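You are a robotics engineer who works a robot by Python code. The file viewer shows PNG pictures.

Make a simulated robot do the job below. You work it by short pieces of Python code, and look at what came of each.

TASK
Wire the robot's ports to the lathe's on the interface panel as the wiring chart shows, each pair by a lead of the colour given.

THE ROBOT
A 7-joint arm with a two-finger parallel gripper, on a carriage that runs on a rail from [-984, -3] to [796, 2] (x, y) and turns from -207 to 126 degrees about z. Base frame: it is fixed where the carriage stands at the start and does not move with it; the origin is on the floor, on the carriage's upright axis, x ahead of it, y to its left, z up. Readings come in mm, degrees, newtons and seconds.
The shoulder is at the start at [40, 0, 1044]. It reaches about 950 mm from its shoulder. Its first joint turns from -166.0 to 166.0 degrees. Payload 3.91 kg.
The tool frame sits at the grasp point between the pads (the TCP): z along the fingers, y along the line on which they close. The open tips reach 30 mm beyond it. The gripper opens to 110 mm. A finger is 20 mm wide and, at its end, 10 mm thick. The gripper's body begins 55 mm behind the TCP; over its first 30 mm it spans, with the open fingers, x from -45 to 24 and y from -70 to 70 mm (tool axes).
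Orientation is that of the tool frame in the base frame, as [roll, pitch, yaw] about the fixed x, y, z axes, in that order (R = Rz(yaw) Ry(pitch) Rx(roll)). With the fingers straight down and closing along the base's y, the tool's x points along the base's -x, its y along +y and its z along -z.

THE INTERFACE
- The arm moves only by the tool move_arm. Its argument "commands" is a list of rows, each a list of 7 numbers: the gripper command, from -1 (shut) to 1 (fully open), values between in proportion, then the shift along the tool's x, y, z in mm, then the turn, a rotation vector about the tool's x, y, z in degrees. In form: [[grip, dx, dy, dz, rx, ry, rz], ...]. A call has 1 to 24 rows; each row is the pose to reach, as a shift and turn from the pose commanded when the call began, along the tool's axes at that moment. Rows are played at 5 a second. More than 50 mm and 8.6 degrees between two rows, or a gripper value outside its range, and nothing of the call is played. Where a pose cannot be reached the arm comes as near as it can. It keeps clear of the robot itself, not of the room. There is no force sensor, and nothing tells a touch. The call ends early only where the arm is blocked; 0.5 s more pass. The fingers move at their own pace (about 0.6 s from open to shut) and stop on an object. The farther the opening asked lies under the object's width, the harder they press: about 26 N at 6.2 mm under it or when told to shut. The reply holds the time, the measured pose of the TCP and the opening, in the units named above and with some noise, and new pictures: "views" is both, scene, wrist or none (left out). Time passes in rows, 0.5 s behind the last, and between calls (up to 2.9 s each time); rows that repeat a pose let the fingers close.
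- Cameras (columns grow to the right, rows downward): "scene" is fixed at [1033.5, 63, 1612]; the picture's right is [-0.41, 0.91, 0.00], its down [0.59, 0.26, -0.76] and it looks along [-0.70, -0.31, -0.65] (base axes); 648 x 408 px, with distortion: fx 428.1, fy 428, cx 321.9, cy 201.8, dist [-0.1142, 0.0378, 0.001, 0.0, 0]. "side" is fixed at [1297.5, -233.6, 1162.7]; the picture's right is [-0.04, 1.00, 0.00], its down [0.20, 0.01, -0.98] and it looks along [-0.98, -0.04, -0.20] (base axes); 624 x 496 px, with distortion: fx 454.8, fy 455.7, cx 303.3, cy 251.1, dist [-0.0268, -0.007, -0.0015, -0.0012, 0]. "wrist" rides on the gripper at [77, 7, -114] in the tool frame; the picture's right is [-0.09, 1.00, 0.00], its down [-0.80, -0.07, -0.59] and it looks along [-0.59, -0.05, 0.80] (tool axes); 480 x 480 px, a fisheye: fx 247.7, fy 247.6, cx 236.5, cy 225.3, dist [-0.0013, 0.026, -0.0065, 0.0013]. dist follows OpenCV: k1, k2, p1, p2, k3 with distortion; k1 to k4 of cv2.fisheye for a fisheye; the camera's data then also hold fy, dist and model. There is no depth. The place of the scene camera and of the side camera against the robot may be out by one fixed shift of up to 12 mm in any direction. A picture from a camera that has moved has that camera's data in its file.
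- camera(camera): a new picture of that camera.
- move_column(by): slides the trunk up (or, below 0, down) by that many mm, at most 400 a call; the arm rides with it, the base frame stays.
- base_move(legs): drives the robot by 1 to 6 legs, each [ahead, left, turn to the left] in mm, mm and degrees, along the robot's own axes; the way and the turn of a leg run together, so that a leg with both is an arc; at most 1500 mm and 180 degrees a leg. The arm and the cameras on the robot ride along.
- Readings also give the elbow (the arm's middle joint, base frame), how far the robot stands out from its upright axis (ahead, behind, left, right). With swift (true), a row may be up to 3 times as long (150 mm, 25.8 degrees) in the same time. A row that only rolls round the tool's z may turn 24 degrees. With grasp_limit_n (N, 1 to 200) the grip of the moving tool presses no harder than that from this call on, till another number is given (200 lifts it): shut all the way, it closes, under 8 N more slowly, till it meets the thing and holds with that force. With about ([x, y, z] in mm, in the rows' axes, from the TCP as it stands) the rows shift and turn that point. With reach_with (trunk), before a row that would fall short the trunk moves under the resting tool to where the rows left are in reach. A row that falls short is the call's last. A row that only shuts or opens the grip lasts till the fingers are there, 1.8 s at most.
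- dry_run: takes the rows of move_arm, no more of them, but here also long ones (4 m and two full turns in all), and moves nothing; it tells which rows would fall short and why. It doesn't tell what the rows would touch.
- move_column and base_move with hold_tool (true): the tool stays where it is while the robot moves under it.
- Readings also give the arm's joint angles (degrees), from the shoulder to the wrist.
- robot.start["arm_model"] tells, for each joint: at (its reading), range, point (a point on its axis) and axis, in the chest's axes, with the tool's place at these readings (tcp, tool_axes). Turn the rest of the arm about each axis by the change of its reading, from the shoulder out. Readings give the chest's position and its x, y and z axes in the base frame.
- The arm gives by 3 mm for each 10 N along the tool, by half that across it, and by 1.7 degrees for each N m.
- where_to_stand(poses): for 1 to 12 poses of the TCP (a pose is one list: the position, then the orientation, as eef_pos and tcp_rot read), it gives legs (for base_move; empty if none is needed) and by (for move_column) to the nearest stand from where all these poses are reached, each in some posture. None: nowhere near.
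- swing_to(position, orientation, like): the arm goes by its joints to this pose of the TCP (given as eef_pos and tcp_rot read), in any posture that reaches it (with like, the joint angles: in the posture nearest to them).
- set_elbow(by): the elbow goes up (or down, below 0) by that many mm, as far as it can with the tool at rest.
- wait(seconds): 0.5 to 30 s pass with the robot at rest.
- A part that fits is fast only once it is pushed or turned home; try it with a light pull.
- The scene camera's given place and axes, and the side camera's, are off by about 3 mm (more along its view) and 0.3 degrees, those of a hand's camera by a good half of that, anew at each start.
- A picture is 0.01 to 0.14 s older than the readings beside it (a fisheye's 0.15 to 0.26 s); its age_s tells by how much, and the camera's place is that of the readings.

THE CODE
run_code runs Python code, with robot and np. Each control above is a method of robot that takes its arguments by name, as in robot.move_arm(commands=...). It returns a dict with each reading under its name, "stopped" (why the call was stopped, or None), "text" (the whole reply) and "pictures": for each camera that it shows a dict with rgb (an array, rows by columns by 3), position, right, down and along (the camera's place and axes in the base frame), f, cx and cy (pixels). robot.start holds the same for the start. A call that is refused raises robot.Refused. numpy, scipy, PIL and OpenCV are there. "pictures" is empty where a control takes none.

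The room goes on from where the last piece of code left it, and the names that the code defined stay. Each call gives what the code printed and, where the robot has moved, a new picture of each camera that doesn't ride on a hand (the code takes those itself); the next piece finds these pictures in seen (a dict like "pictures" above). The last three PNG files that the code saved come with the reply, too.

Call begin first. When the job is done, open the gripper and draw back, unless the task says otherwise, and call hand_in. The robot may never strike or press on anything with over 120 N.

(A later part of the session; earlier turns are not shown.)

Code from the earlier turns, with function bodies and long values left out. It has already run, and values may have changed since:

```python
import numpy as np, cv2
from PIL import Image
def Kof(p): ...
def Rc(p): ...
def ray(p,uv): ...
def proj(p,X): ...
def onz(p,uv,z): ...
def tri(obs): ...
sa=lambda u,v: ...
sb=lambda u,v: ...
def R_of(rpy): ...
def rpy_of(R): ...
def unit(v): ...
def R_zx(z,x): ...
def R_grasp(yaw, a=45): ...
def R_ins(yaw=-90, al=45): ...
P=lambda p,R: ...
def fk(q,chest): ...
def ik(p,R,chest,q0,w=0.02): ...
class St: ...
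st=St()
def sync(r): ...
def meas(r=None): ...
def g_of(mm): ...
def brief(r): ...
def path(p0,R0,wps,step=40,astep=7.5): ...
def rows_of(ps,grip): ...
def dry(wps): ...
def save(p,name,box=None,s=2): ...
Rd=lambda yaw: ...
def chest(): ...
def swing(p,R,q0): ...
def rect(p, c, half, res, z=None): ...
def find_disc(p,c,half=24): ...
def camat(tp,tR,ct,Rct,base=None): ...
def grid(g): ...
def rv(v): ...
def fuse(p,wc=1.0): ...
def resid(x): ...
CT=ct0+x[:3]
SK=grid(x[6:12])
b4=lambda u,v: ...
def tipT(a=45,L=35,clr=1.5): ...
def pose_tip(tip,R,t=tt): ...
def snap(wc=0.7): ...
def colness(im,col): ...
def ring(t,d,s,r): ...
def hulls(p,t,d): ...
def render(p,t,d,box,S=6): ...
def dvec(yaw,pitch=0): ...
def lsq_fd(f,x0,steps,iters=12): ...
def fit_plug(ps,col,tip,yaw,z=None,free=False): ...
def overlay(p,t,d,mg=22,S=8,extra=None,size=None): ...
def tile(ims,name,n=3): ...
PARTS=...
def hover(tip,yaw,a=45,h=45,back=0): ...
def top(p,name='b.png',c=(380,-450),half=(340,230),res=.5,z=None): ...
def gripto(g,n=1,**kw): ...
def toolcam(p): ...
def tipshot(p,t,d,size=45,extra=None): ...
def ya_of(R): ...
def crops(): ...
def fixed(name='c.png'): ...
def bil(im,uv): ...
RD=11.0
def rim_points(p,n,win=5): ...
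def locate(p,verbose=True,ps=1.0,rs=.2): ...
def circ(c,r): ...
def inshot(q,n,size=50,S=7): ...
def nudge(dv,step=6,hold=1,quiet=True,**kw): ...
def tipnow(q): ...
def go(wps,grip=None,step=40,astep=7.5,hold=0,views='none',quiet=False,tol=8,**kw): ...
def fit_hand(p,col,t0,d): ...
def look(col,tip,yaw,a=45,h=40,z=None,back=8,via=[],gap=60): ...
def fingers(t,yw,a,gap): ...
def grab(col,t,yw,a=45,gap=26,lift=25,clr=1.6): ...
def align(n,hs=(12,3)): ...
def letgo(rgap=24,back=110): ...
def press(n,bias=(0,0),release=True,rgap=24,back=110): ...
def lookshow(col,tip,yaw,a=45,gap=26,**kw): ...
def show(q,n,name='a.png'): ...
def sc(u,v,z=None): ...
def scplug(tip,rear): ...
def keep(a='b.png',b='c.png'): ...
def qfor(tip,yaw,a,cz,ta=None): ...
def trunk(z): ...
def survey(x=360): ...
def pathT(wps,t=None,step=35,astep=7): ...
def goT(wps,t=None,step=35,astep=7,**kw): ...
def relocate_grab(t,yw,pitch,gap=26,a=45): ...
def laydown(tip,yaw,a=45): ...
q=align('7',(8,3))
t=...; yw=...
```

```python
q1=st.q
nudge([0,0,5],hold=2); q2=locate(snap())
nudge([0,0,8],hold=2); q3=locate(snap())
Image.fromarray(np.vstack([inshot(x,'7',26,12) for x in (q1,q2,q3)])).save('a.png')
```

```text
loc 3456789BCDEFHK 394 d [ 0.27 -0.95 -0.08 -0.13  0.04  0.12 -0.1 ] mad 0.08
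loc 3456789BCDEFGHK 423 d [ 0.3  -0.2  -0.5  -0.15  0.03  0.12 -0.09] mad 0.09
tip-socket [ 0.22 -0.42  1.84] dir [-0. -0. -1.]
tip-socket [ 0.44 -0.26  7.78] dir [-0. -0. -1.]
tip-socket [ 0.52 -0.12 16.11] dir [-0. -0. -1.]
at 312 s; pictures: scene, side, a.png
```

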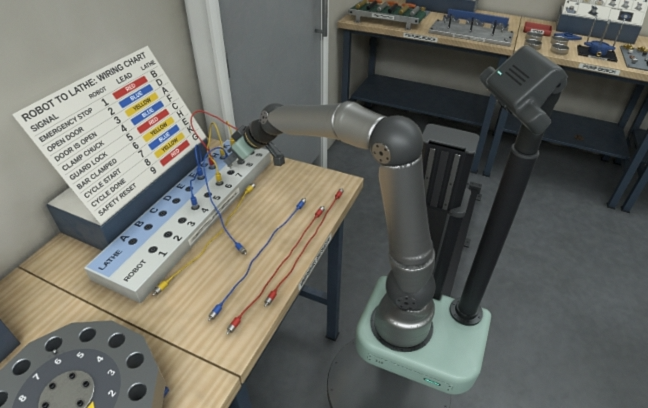

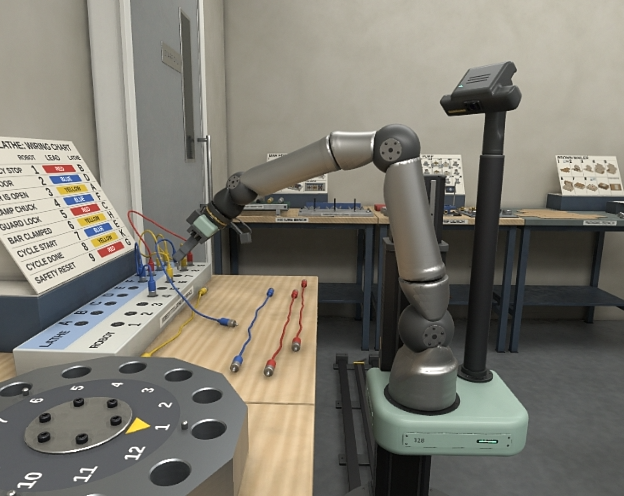

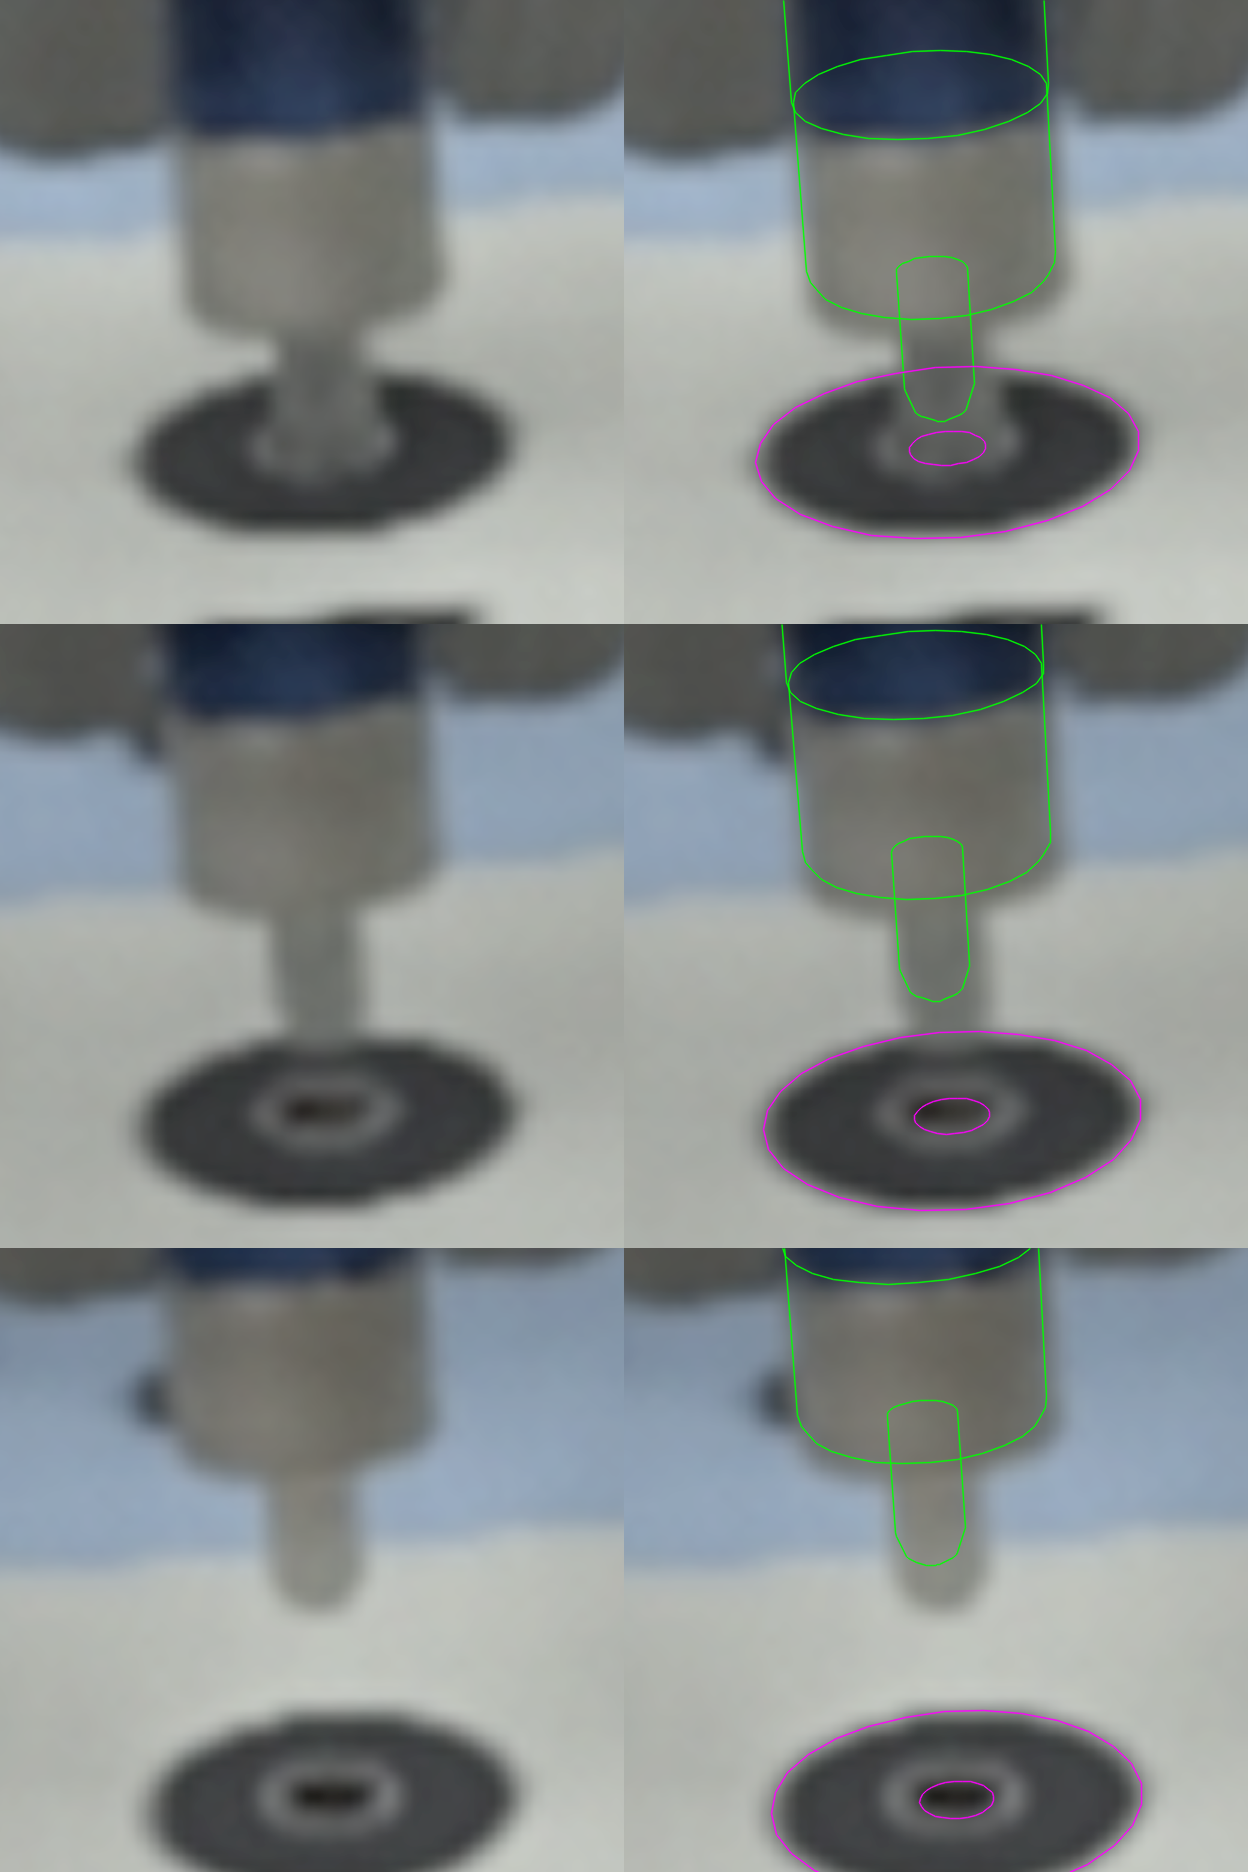

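```python
PARTS['pin']=[(-1.1,.5),(-.7,1.3),(0,1.9),(1.1,2.2),(8.8,2.2)]; PARTS['sleeve']=[(8.7,6.7),(9.2,7.1),(20,7.1)]
def turned(t,d,ang,dy):
    G=t-d*34; d2=rv([0,ang,0])@d; d2=unit(d2+[0,dy/34.,0]); return G+d2*34,d2
def fit_pin(q,t=None,d=None):
    t=st.tt if t is None else t; d=st.dt if d is None else d
    c=toolcam(q); m=proj(c,t); box=[int(m[0])-8,int(m[1])-8,int(m[0])+9,int(m[1])+3]
    I=q['rgb'][box[1]:box[3],box[0]:box[2]].astype(float).reshape(-1,3); S=8
    W,Hh=box[2]-box[0],box[3]-box[1]; yy=np.repeat(np.linspace(-1,1,Hh),W)
    def f(x):
        h=hulls(c,*turned(t,d,*x))['pin']; mm=np.zeros((Hh*S,W*S),np.uint8)
        cv2.fillConvexPoly(mm,np.round(((h-[box[0],box[1]]+.5)*S-.5)*16).astype(np.int32),255,cv2.LINE_AA,4)
        mm=cv2.GaussianBlur(cv2.resize(mm.astype(np.float32)/255,(W,Hh),interpolation=cv2.INTER_AREA),(0,0),.6).ravel()
        A=np.c_[mm,1-mm,(1-mm)*yy,(1-mm)*yy**2]; return (A@np.linalg.lstsq(A,I,rcond=None)[0]-I).ravel()
    a0=min(range(-12,13,2),key=lambda a:np.sum(f([a,0])**2))
    x,r=lsq_fd(f,[a0,0],[.7,.2]); return x,float(np.sqrt(np.mean(r**2)))
print(fit_pin(q3),fit_pin(q2))
x,_=fit_pin(q3)
st.tt,st.dt=turned(st.tt,st.dt,*x); al=np.degrees(np.arctan2(st.dt[0],st.dt[2])); print(st.tt,st.dt,al)
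goT([(SK['7']+[0,0,15],90,-al)],hold=2)
q3=locate(snap()); print(fit_pin(q3)); a_=inshot(q3,'7',30,8)
q=align('7',(4,)); Image.fromarray(np.vstack([a_,inshot(q,'7',30,8)])).save('a.png')
```

```text
(array([ 8.28, -0.24]), 4.884243108789037) (array([ 5.19, -0.29]), 19.401193683652302)
[20.6  -0.24 46.48] [ 0.79 -0.01  0.61] 52.34409654490645
t 312.9 pos [231.8, -551.7, 945.2] rot [-179.6, 52.3, 90.5] gap 13.4 q [87.6, 4.8, -21.2, 110.2, 49.2, 21.1, -57.8] chest [316.8, -0.3, 811.1] stop None
loc 456789DEFGHK 365 d [-0.18 -0.61  0.02 -0.2  -0.02  0.08 -0.09] mad 0.1
(array([0.26, 0.05]), 5.44272735377848)
tip-socket [ 0.22 -0.3  15.7 ] dir [-0.01 -0.   -1.  ]
loc 456789DEFHK 304 d [ 0.06  0.07  0.   -0.15  0.02  0.15 -0.06] mad 0.1
hand fit now [-0.25 -0.18]
tip-socket [ 0.42 -0.21  3.64] dir [-0.01 -0.   -1.  ]
at 314 s; pictures: scene, side, a.png
```

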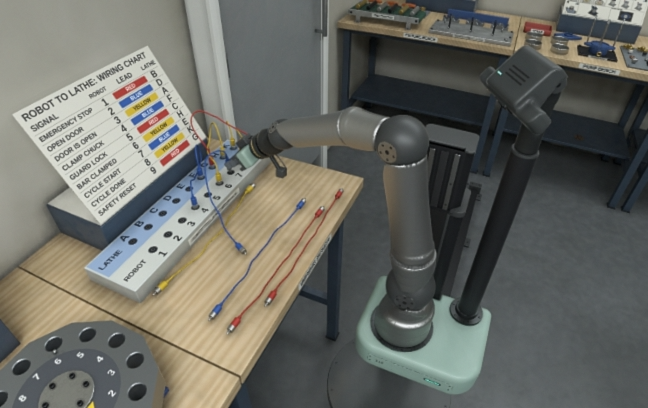

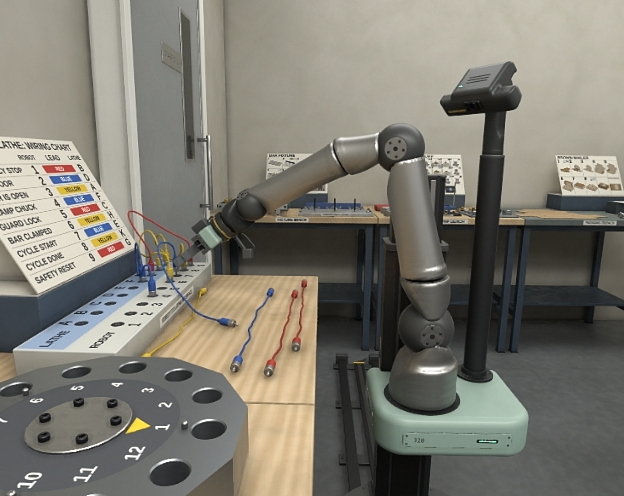

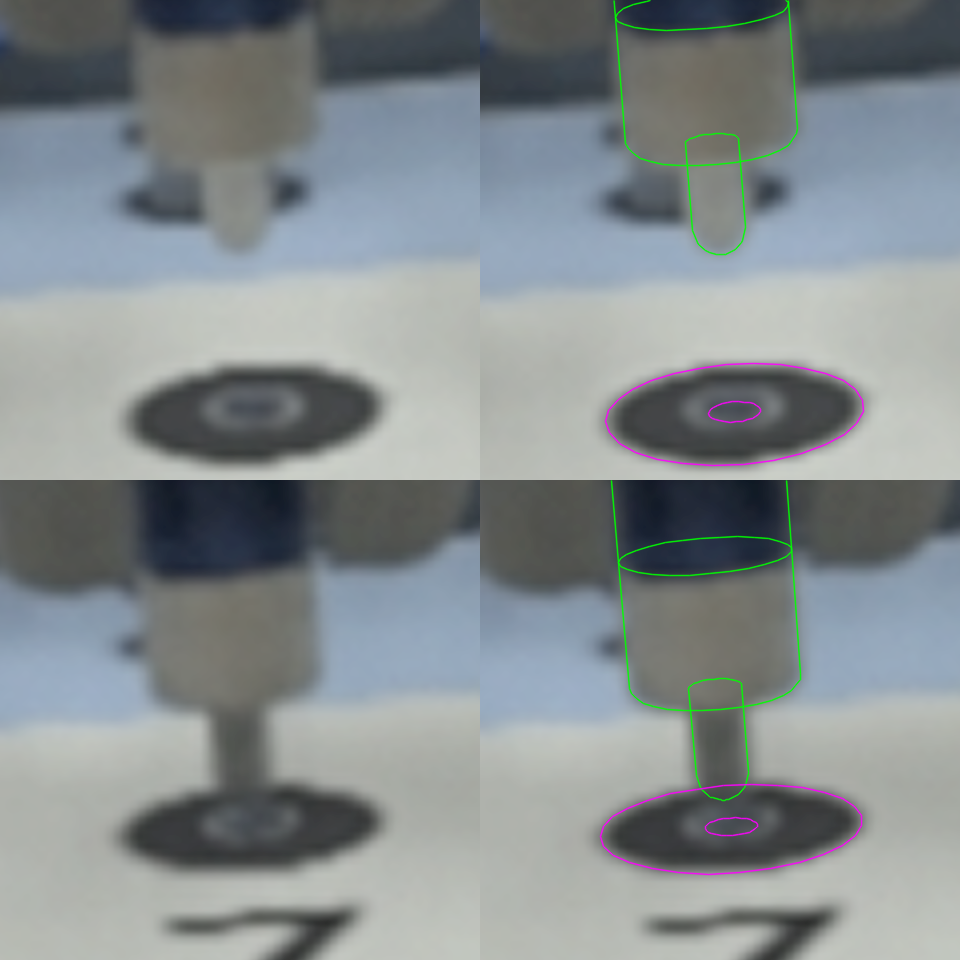

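```python
G=st.tt-st.dt*34; d_old=rv([0,-x[0],0])@unit([st.dt[0],0,st.dt[2]]); t_old=G+d_old*34
Rk=rv([-1.15,.27,.16])@R_grasp(90,-44); lp=SK['7']+[-.5,-.44,.96]-Rk@t_old
cw=lp+Rk@CT; cen=lp+Rk@(st.tt-st.dt*1.1); dr=unit(cen-cw)
print('fit centre',cen-SK['7'])
for zc in (2.2,2.5,1.8): print(zc,cw+dr*(SK['7'][2]+zc-cw[2])/dr[2]-SK['7'])
```

```text
fit centre [-0.74  4.33  2.31]
2.2 [-0.75  4.09  2.2 ]
2.5 [-0.72  4.71  2.5 ]
1.8 [-0.78  3.25  1.8 ]
at 314 s; pictures: none, as the robot has not moved
```

```python
if press('7',bias=(0,-.2)):
    keep()
    tip,yaw=scplug((528,492),(500,458))
    goT([([330,-450,990],80,-10)],quiet=True); trunk(920)
    p,t,yw=lookshow('b',tip,yaw,a=46,h=35)
```

```text
cmd -6.5 tip [-0.04  0.11 -2.79] hand [-0.42 -0.22] rot [-0.84  0.13  0.18] 13.4
cmd -17.0 tip [-0.12  0.07 -7.67] hand [-0.4  -0.17] rot [-1.37  0.07 -0.01] 13.4
cmd -19.5 tip [-0.1   0.06 -7.75] hand [-0.33 -0.11] rot [-1.71  0.1  -0.03] 13.4
not home?
cmd -7.8 tip [-0.09  0.27 -7.68] hand [-0.42 -0.13] rot [-0.52  0.07 -0.04] 13.4
at 320 s; pictures: scene, side, b.png
```

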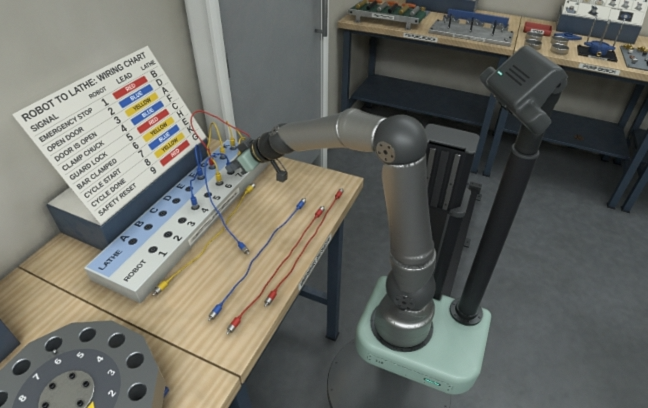

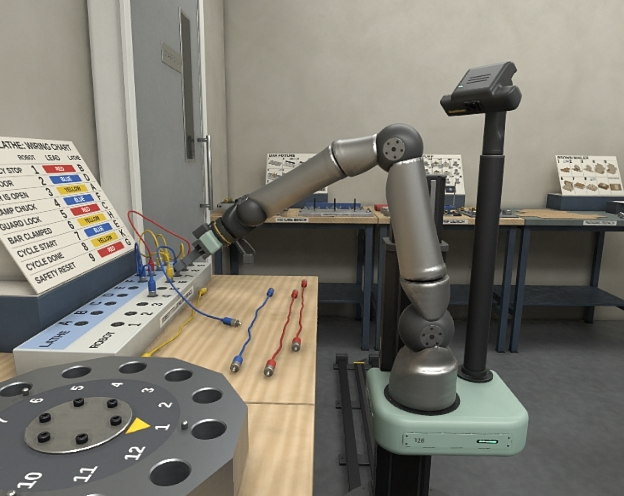

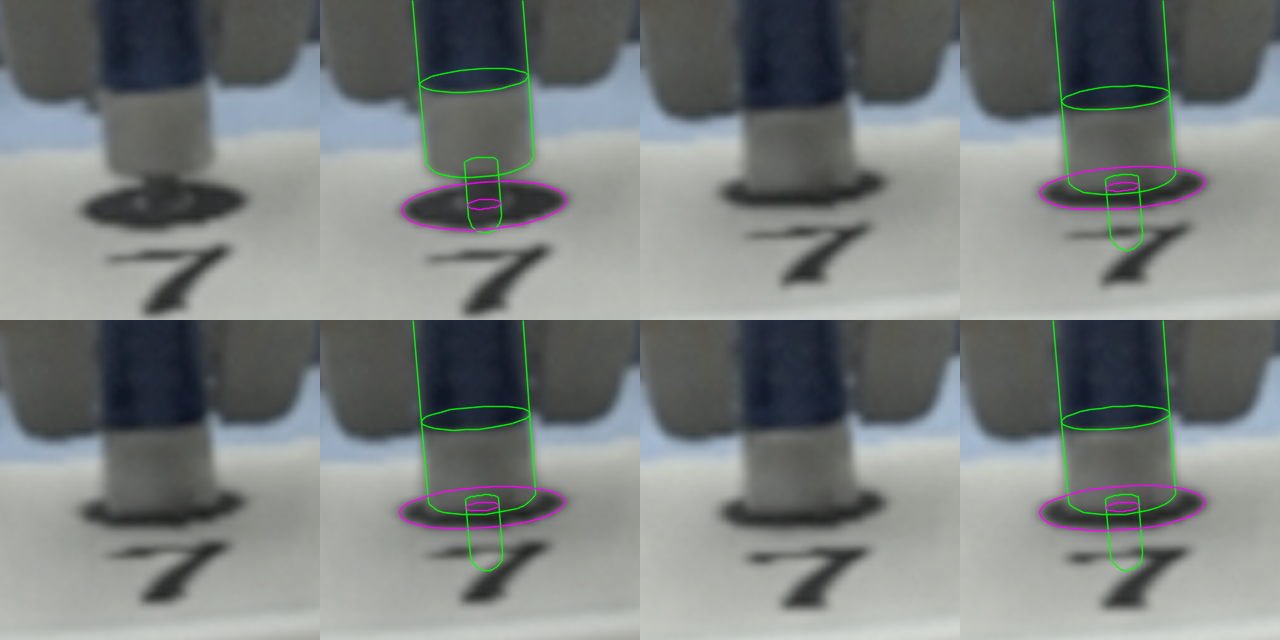

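```python
gripto(g_of(22),2)
qa=locate(snap(0),False); ia=inshot(qa,'7',36,6)
gripto(-1,2)
qb=locate(snap(0),False); ib=inshot(qb,'7',36,6)
nudge([0,0,-10],step=2,hold=1,tol=20); qc=locate(snap(0),False,ps=1.5); ic=inshot(qc,'7',36,6)
nudge([0,0,12],step=4,hold=1,tol=20); qd=locate(snap(0),False,ps=1.5); id_=inshot(qd,'7',36,6)
nudge([0,0,-2.2],hold=0)
tile([ia,ib,ic,id_],'b.png',2)
save(qd['rgb'][0:300][::-1,::-1],'a.png',(60,0,420,230),4)
```

```text
tip-socket [ 0.26  0.13 -7.57] dir [-0.01 -0.   -1.  ]
tip-socket [ 0.27  0.21 -7.45] dir [-0.01 -0.   -1.  ]
tip-socket [ 0.05  0.01 -7.66] dir [-0.01 -0.02 -1.  ]
tip-socket [-0.02  0.21 -7.59] dir [-0.01 -0.   -1.  ]
at 324 s; pictures: scene, side, b.png, a.png
```

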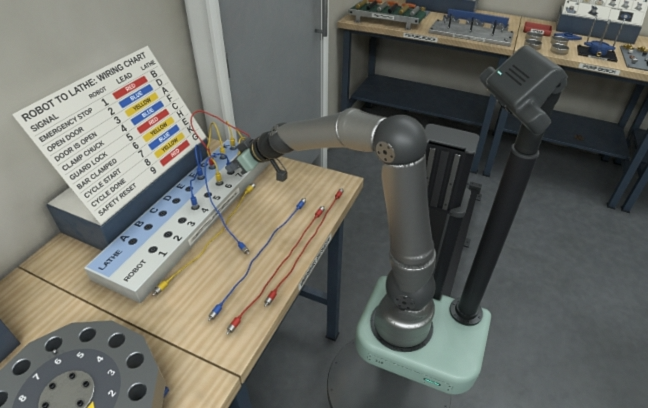

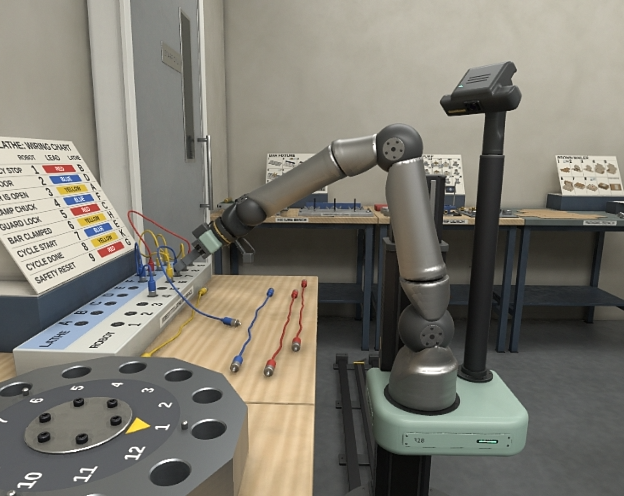

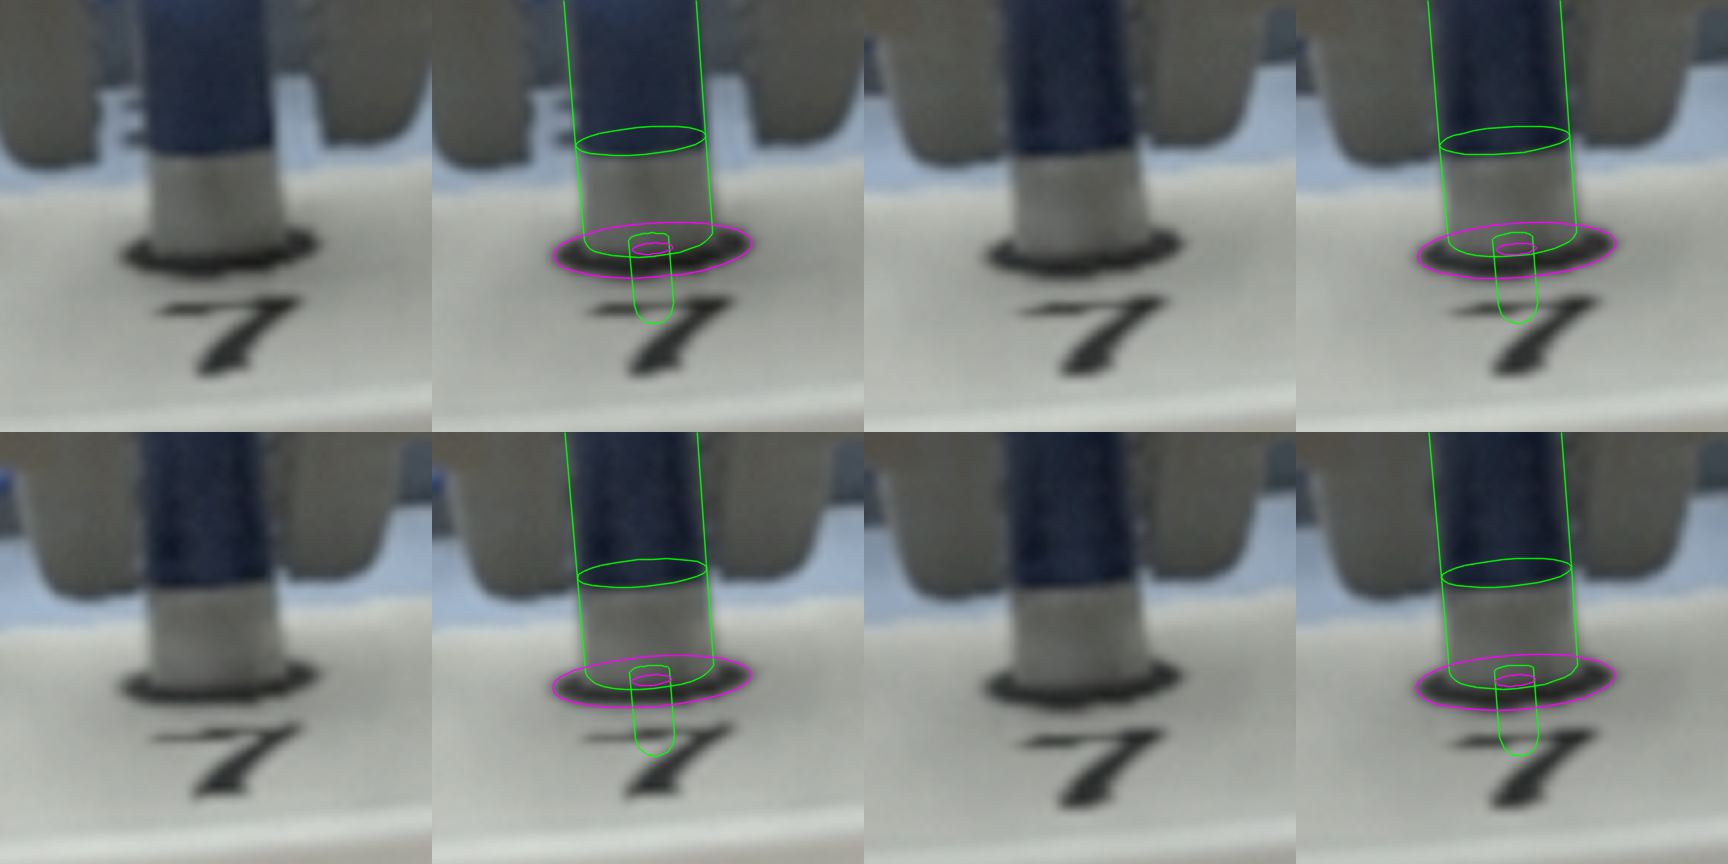

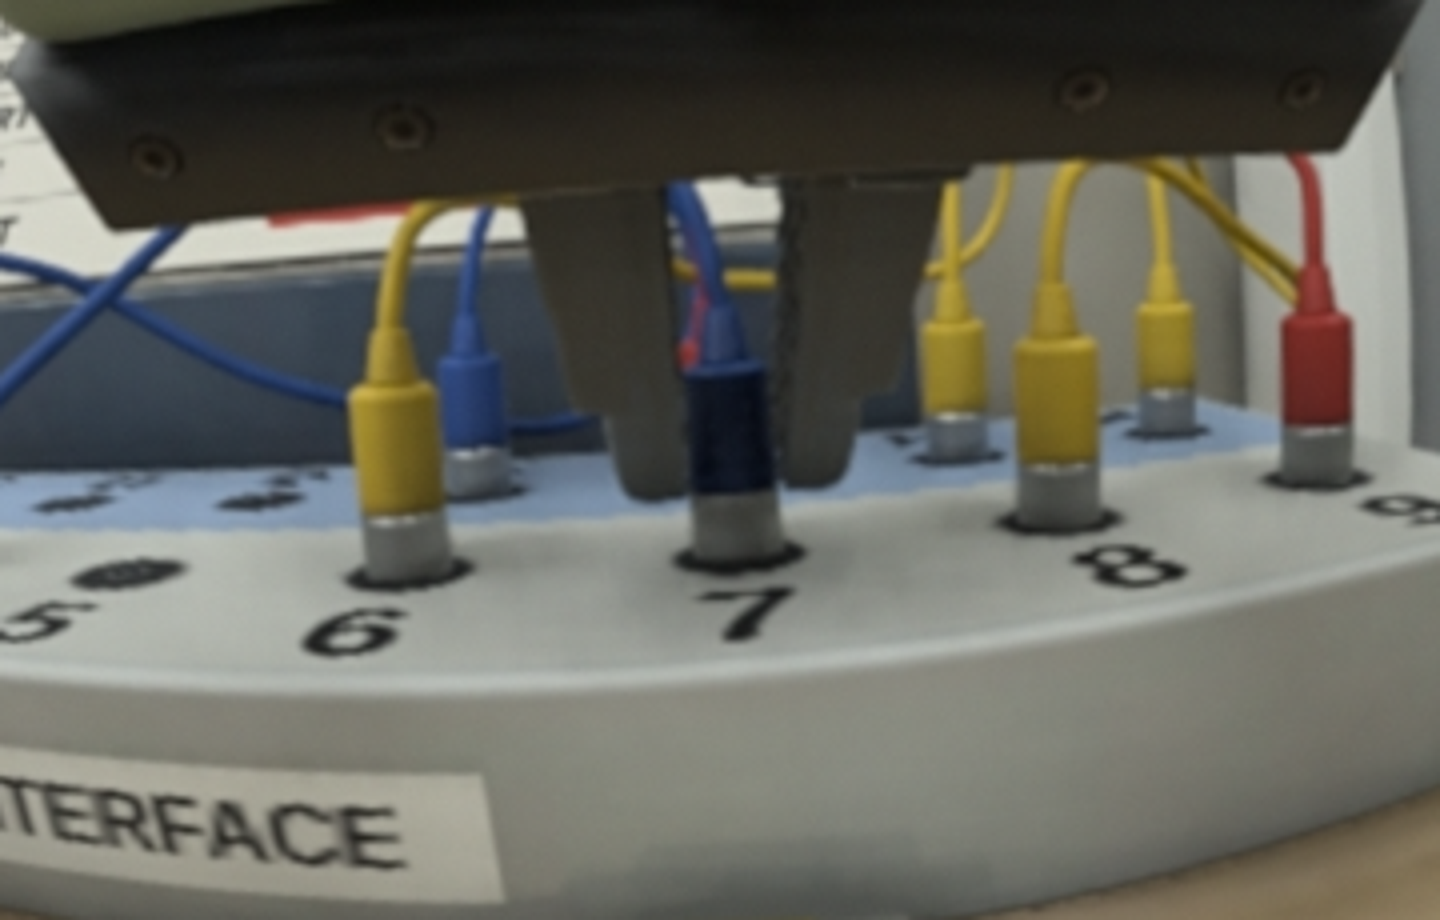

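```python
letgo()
vs=[]
for yaw_,off in ((90,55),(135,50),(45,50)):
    goT([(SK['7']+dvec(yaw_)*off+[0,0,45],yaw_,-40)],hold=2,grip=g_of(100),quiet=True); vs.append(locate(snap()))
def standshot(q,n,dep=8.5,size=36,S=6):
    t=SK[n]-[0,0,dep]; d=np.array([0,0,-1.]); H=hulls(q,t,d); c=proj(q,SK[n]+[0,0,18]); h=size
    up=proj(q,SK[n]+[0,0,40])-proj(q,SK[n]); an=np.degrees(np.arctan2(up[0],-up[1]))
    sc_=S*56/np.linalg.norm(up)
    M=cv2.getRotationMatrix2D((float(c[0]),float(c[1])),an,sc_); M[:,2]+=np.array([h*S*.6,h*S])-c
    im=cv2.warpAffine(q['rgb'],M,(int(1.2*h*S),2*h*S),flags=cv2.INTER_CUBIC); im=(255*(im/255.)**.75).astype(np.uint8)
    T=lambda uv:np.round(np.c_[uv,np.ones(len(uv))]@M.T).astype(np.int32)
    for k in ('sleeve','body','relief'): cv2.polylines(im,[T(H[k])],True,(0,255,0),1,cv2.LINE_AA)
    cv2.polylines(im,[T(proj(q,circ(SK[n],11)))],True,(255,0,255),1,cv2.LINE_AA)
    cv2.putText(im,n,(5,22),0,.8,(255,255,255),2); return im
tile([standshot(q,n) for q in vs for n in '678'],'a.png',6)
```

```text
loc 23456789ABDEFHK 422 d [ 0.64  0.72 -0.5  -0.21  0.01  0.12 -0.11] mad 0.09
Traceback (most recent call last):
  File "code57", line 5, in <module>
    goT([(SK['7']+dvec(yaw_)*off+[0,0,45],yaw_,-40)],hold=2,grip=g_of(100),quiet=True); vs.append(locate(snap()))
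                                                                                                  ~~~~~~^^^^^^^^
  File "code23", line 30, in locate
    pts=sum([rim_points(q,n,win) for n in names],[])
             ~~~~~~~~~~^^^^^^^^^
  File "code23", line 22, in rim_points
    mid=(a.mean()+b.mean())/2; seg=g[k-8:k+9]; j=np.argmax(seg>mid)
                                                 ~~~~~~~~~^^^^^^^^^
ValueError: attempt to get argmax of an empty sequence
at 330 s; pictures: scene, side
```

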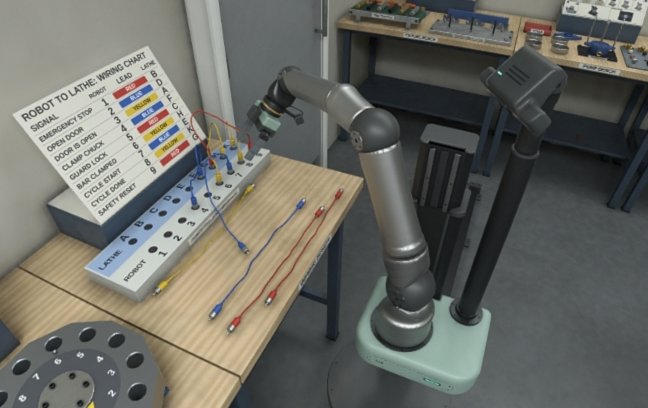

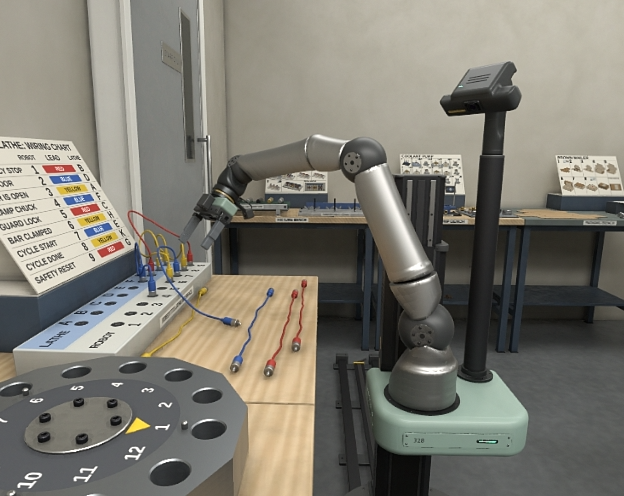

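```python
def rim_points(p,n,win=5):
    c=SK[n]; uv0=proj(p,c)
    if not(5<uv0[0]<475 and 5<uv0[1]<262) or np.hypot(*(uv0-[236.5,225.3]))>265: return []
    an=np.linspace(0,2*np.pi,40,endpoint=False); e=np.c_[np.cos(an),np.sin(an),0*an]
    E=proj(p,c+e*RD); Tn=np.roll(E,-1,0)-np.roll(E,1,0); N=np.c_[Tn[:,1],-Tn[:,0]]; N/=np.linalg.norm(N,axis=1)[:,None]
    if ((E-uv0)*N).sum()<0: N=-N
    s=np.arange(-win-2,win+2.01,.25); pr=bil(p['rgb'],E[:,None]+s[None,:,None]*N[:,None]); out=[]
    for i in range(len(an)):
        if not(4<E[i,0]<476 and 4<E[i,1]<476): continue
        g=pr[i].mean(1); dg=g[4:]-g[:-4]; dg[:6]=0; dg[-6:]=0; k=dg.argmax()+2
        if k<8 or dg.max()<=0: continue
        a,b=pr[i,k-8],pr[i,min(k+8,len(s)-1)]
        if not(a.mean()<95 and np.ptp(a)<22 and b.mean()>a.mean()+45 and b.mean()>95): continue
        if b[2]<b[0]*.85 or b[2]>b[0]*1.65: continue
        mid=(a.mean()+b.mean())/2; seg=g[k-8:k+9]; j=np.argmax(seg>mid)
        if j==0: continue
        sk=s[k-8+j-1]+.25*(mid-seg[j-1])/(seg[j]-seg[j-1])
        out.append((n,an[i],E[i]+sk*N[i],N[i]))
    return out if len(out)>=10 else []
vs.append(locate(snap()))
goT([(SK['7']+[0,85,75],90,-40),(SK['7']+dvec(50)*75+[0,0,70],50,-40)],hold=2,quiet=True); vs.append(locate(snap()))
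def standshot(q,n,dep=8.5,size=30,S=6):
    t=SK[n]-[0,0,dep]; d=np.array([0,0,-1.]); H=hulls(q,t,d); c=proj(q,SK[n]+[0,0,18]); h=size
    up=proj(q,SK[n]+[0,0,40])-proj(q,SK[n]); an=np.degrees(np.arctan2(up[0],-up[1]))
    sc_=S*42/np.linalg.norm(up)
    M=cv2.getRotationMatrix2D((float(c[0]),float(c[1])),an,sc_); M[:,2]+=np.array([h*S*.55,h*S])-c
    im=cv2.warpAffine(q['rgb'],M,(int(1.1*h*S),2*h*S),flags=cv2.INTER_CUBIC); im=(255*(im/255.)**.75).astype(np.uint8)
    T=lambda uv:np.round(np.c_[uv,np.ones(len(uv))]@M.T).astype(np.int32)
    for k in ('sleeve','body','relief'): cv2.polylines(im,[T(H[k])],True,(0,255,0),1,cv2.LINE_AA)
    cv2.polylines(im,[T(proj(q,circ(SK[n],11)))],True,(255,0,255),1,cv2.LINE_AA)
    cv2.putText(im,n,(5,22),0,.8,(255,255,255),2); return im
tile([standshot(q,n,S=9) for q in vs for n in '678'],'a.png',6)
```

```text
loc 356789CDEFGHK 330 d [-0.3  -0.37 -0.64  0.02 -0.1   0.14 -0.05] mad 0.09
loc 456789CDEFGHK 389 d [ 0.27  0.33 -0.26 -0.41  0.14  0.22 -0.06] mad 0.09
at 333 s; pictures: scene, side, a.png
```

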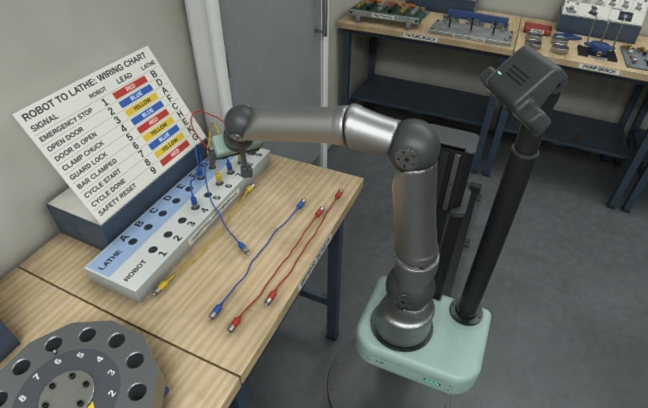

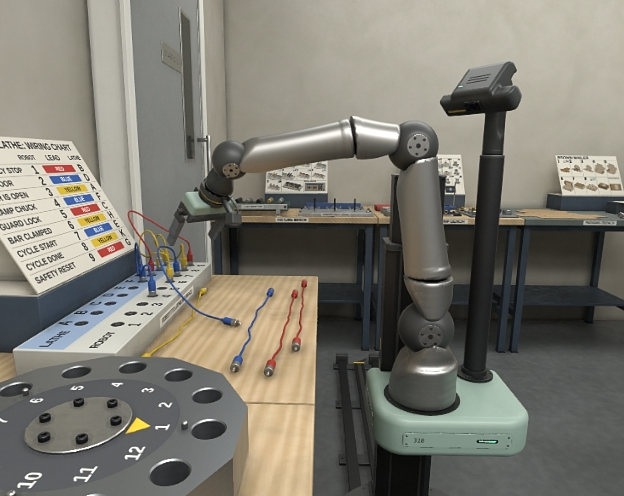

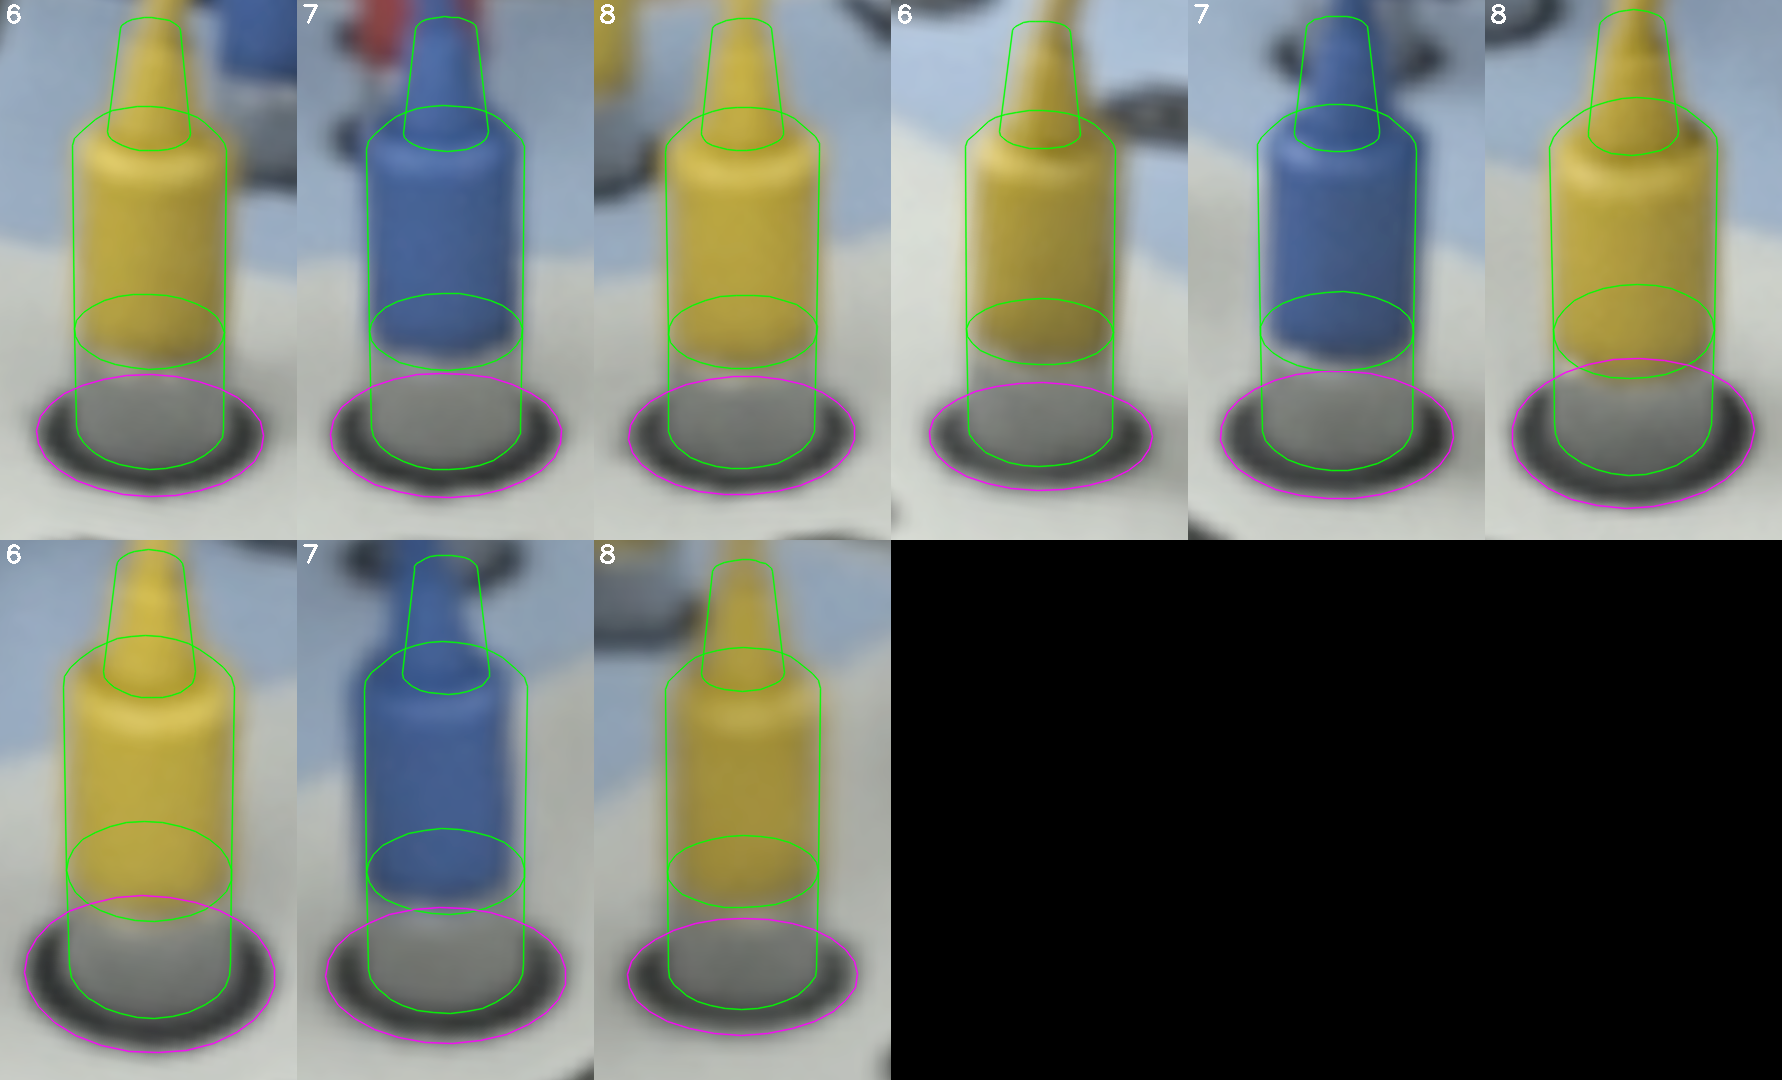

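```python
st.tt,st.dt=tipT(46,33,-1.5); st.col='b'
tp7=SK['7']+[0,-1.2,-8.0]
Rr=R_grasp(90,-44); zr=Rr[:,2]
goT([(tp7-zr*120,90,-44)],grip=g_of(26),quiet=True,hold=1)
goT([(tp7-zr*45,90,-44,20)],quiet=True,hold=2)
q=locate(snap()); nudge(tp7-tipnow(q),step=10,hold=2)
q=locate(snap()); print(tipnow(q)-tp7); nudge(tp7-tipnow(q),hold=1)
gripto(-1,2); q=locate(snap(0),False,ps=1.5); ims=[standshot(q,'7',S=7)]; print(tipnow(q)-SK['7'],st.last['finger_gap'])
for dv in ([0,1.5,-4],[0,1.0,-5],[0,0,-2],[0,-1,10.5]):
    nudge(dv,step=2,hold=1,tol=20); q=locate(snap(0),False,ps=1.5); print(dv,tipnow(q)-SK['7'],'G',q['lp']+q['lR']@(st.tt-st.dt*33)-SK['7']); ims.append(standshot(q,'7',S=7))
tile(ims,'a.png',6)
```

```text
loc 3456789ABDEFHK 403 d [ 0.27  0.   -0.72 -0.12 -0.11 -0.05 -0.1 ] mad 0.1
loc 456789BDEFGHK 349 d [-0.58 -0.34 -0.33 -0.1  -0.06  0.03 -0.06] mad 0.1
[-0.04 -0.45 -0.51]
[-0.35 -1.37 -7.3 ] 13.5
[0, 1.5, -4] [-0.12 -1.33 -7.36] G [-0.16 -0.83 25.64]
[0, 1.0, -5] [ 0.11 -1.27 -7.59] G [ 0.09 -0.35 25.4 ]
[0, 0, -2] [ 0.11 -0.66 -7.73] G [ 0.07  0.4  25.25]
[0, -1, 10.5] [ 0.15 -0.3  -7.74] G [ 0.06  0.01 25.26]
at 343 s; pictures: scene, side, a.png
```

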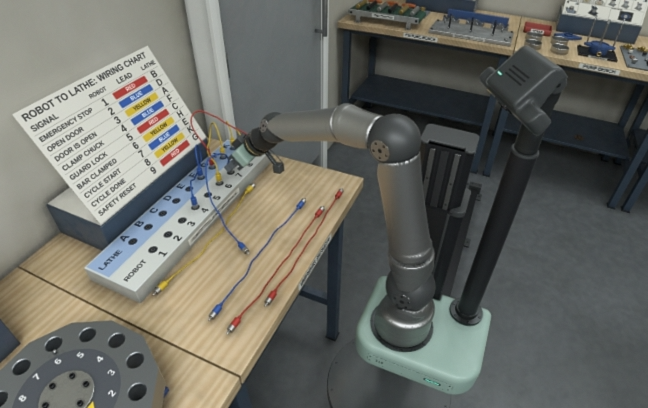

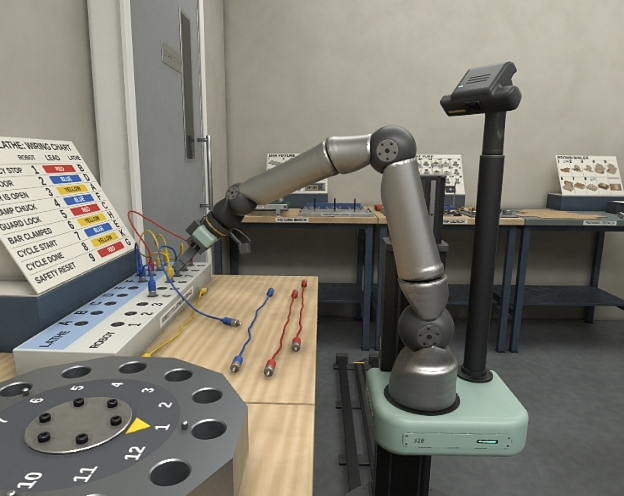

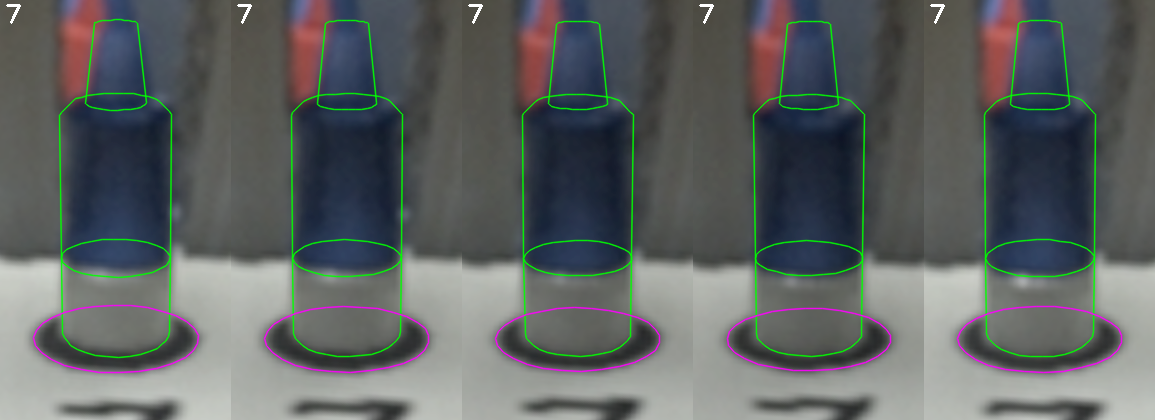

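```python
nudge([0,0,2],hold=1); q=locate(snap(0),False,ps=1.5); print(tipnow(q)-SK['7']); nudge([0,0,-2],hold=0)
letgo(); q=locate(snap()); tile([standshot(q,n,S=7) for n in '46789'],'a.png',6)
A,B=fixed()
tip,yaw=scplug((535,490),(505,462))
goT([([330,-450,990],80,-10)],quiet=True); trunk(920)
p,t,yw=lookshow('b',tip,yaw,a=44,h=35)
```

```text
[ 0.13 -0.25 -7.69]
loc 123456789ABCDEFHK 470 d [ 0.28 -0.14 -0.34 -0.3  -0.1   0.01 -0.12] mad 0.08
from scene [ 452.07 -384.1   846.4 ] 67
trunk [315.9, 0.7, 920.9] [ 0.64 -0.35 -1.5 ] [92.2, 4.5, -0.6, 100.1, -1.4, 65.1, 7.8] None
t 352.4 pos [432.4, -436.2, 904.3] rot [-179.8, -43.9, 66.9] gap 59.3 q [88.9, 34.0, 1.5, 88.5, 16.6, 98.0, 21.8] chest [315.9, 0.6, 920.8] stop None
plug [ 454.48 -382.07  846.4 ] 61.7 err 11.5
at 352 s; pictures: scene, side, a.png, c.png, b.png
```

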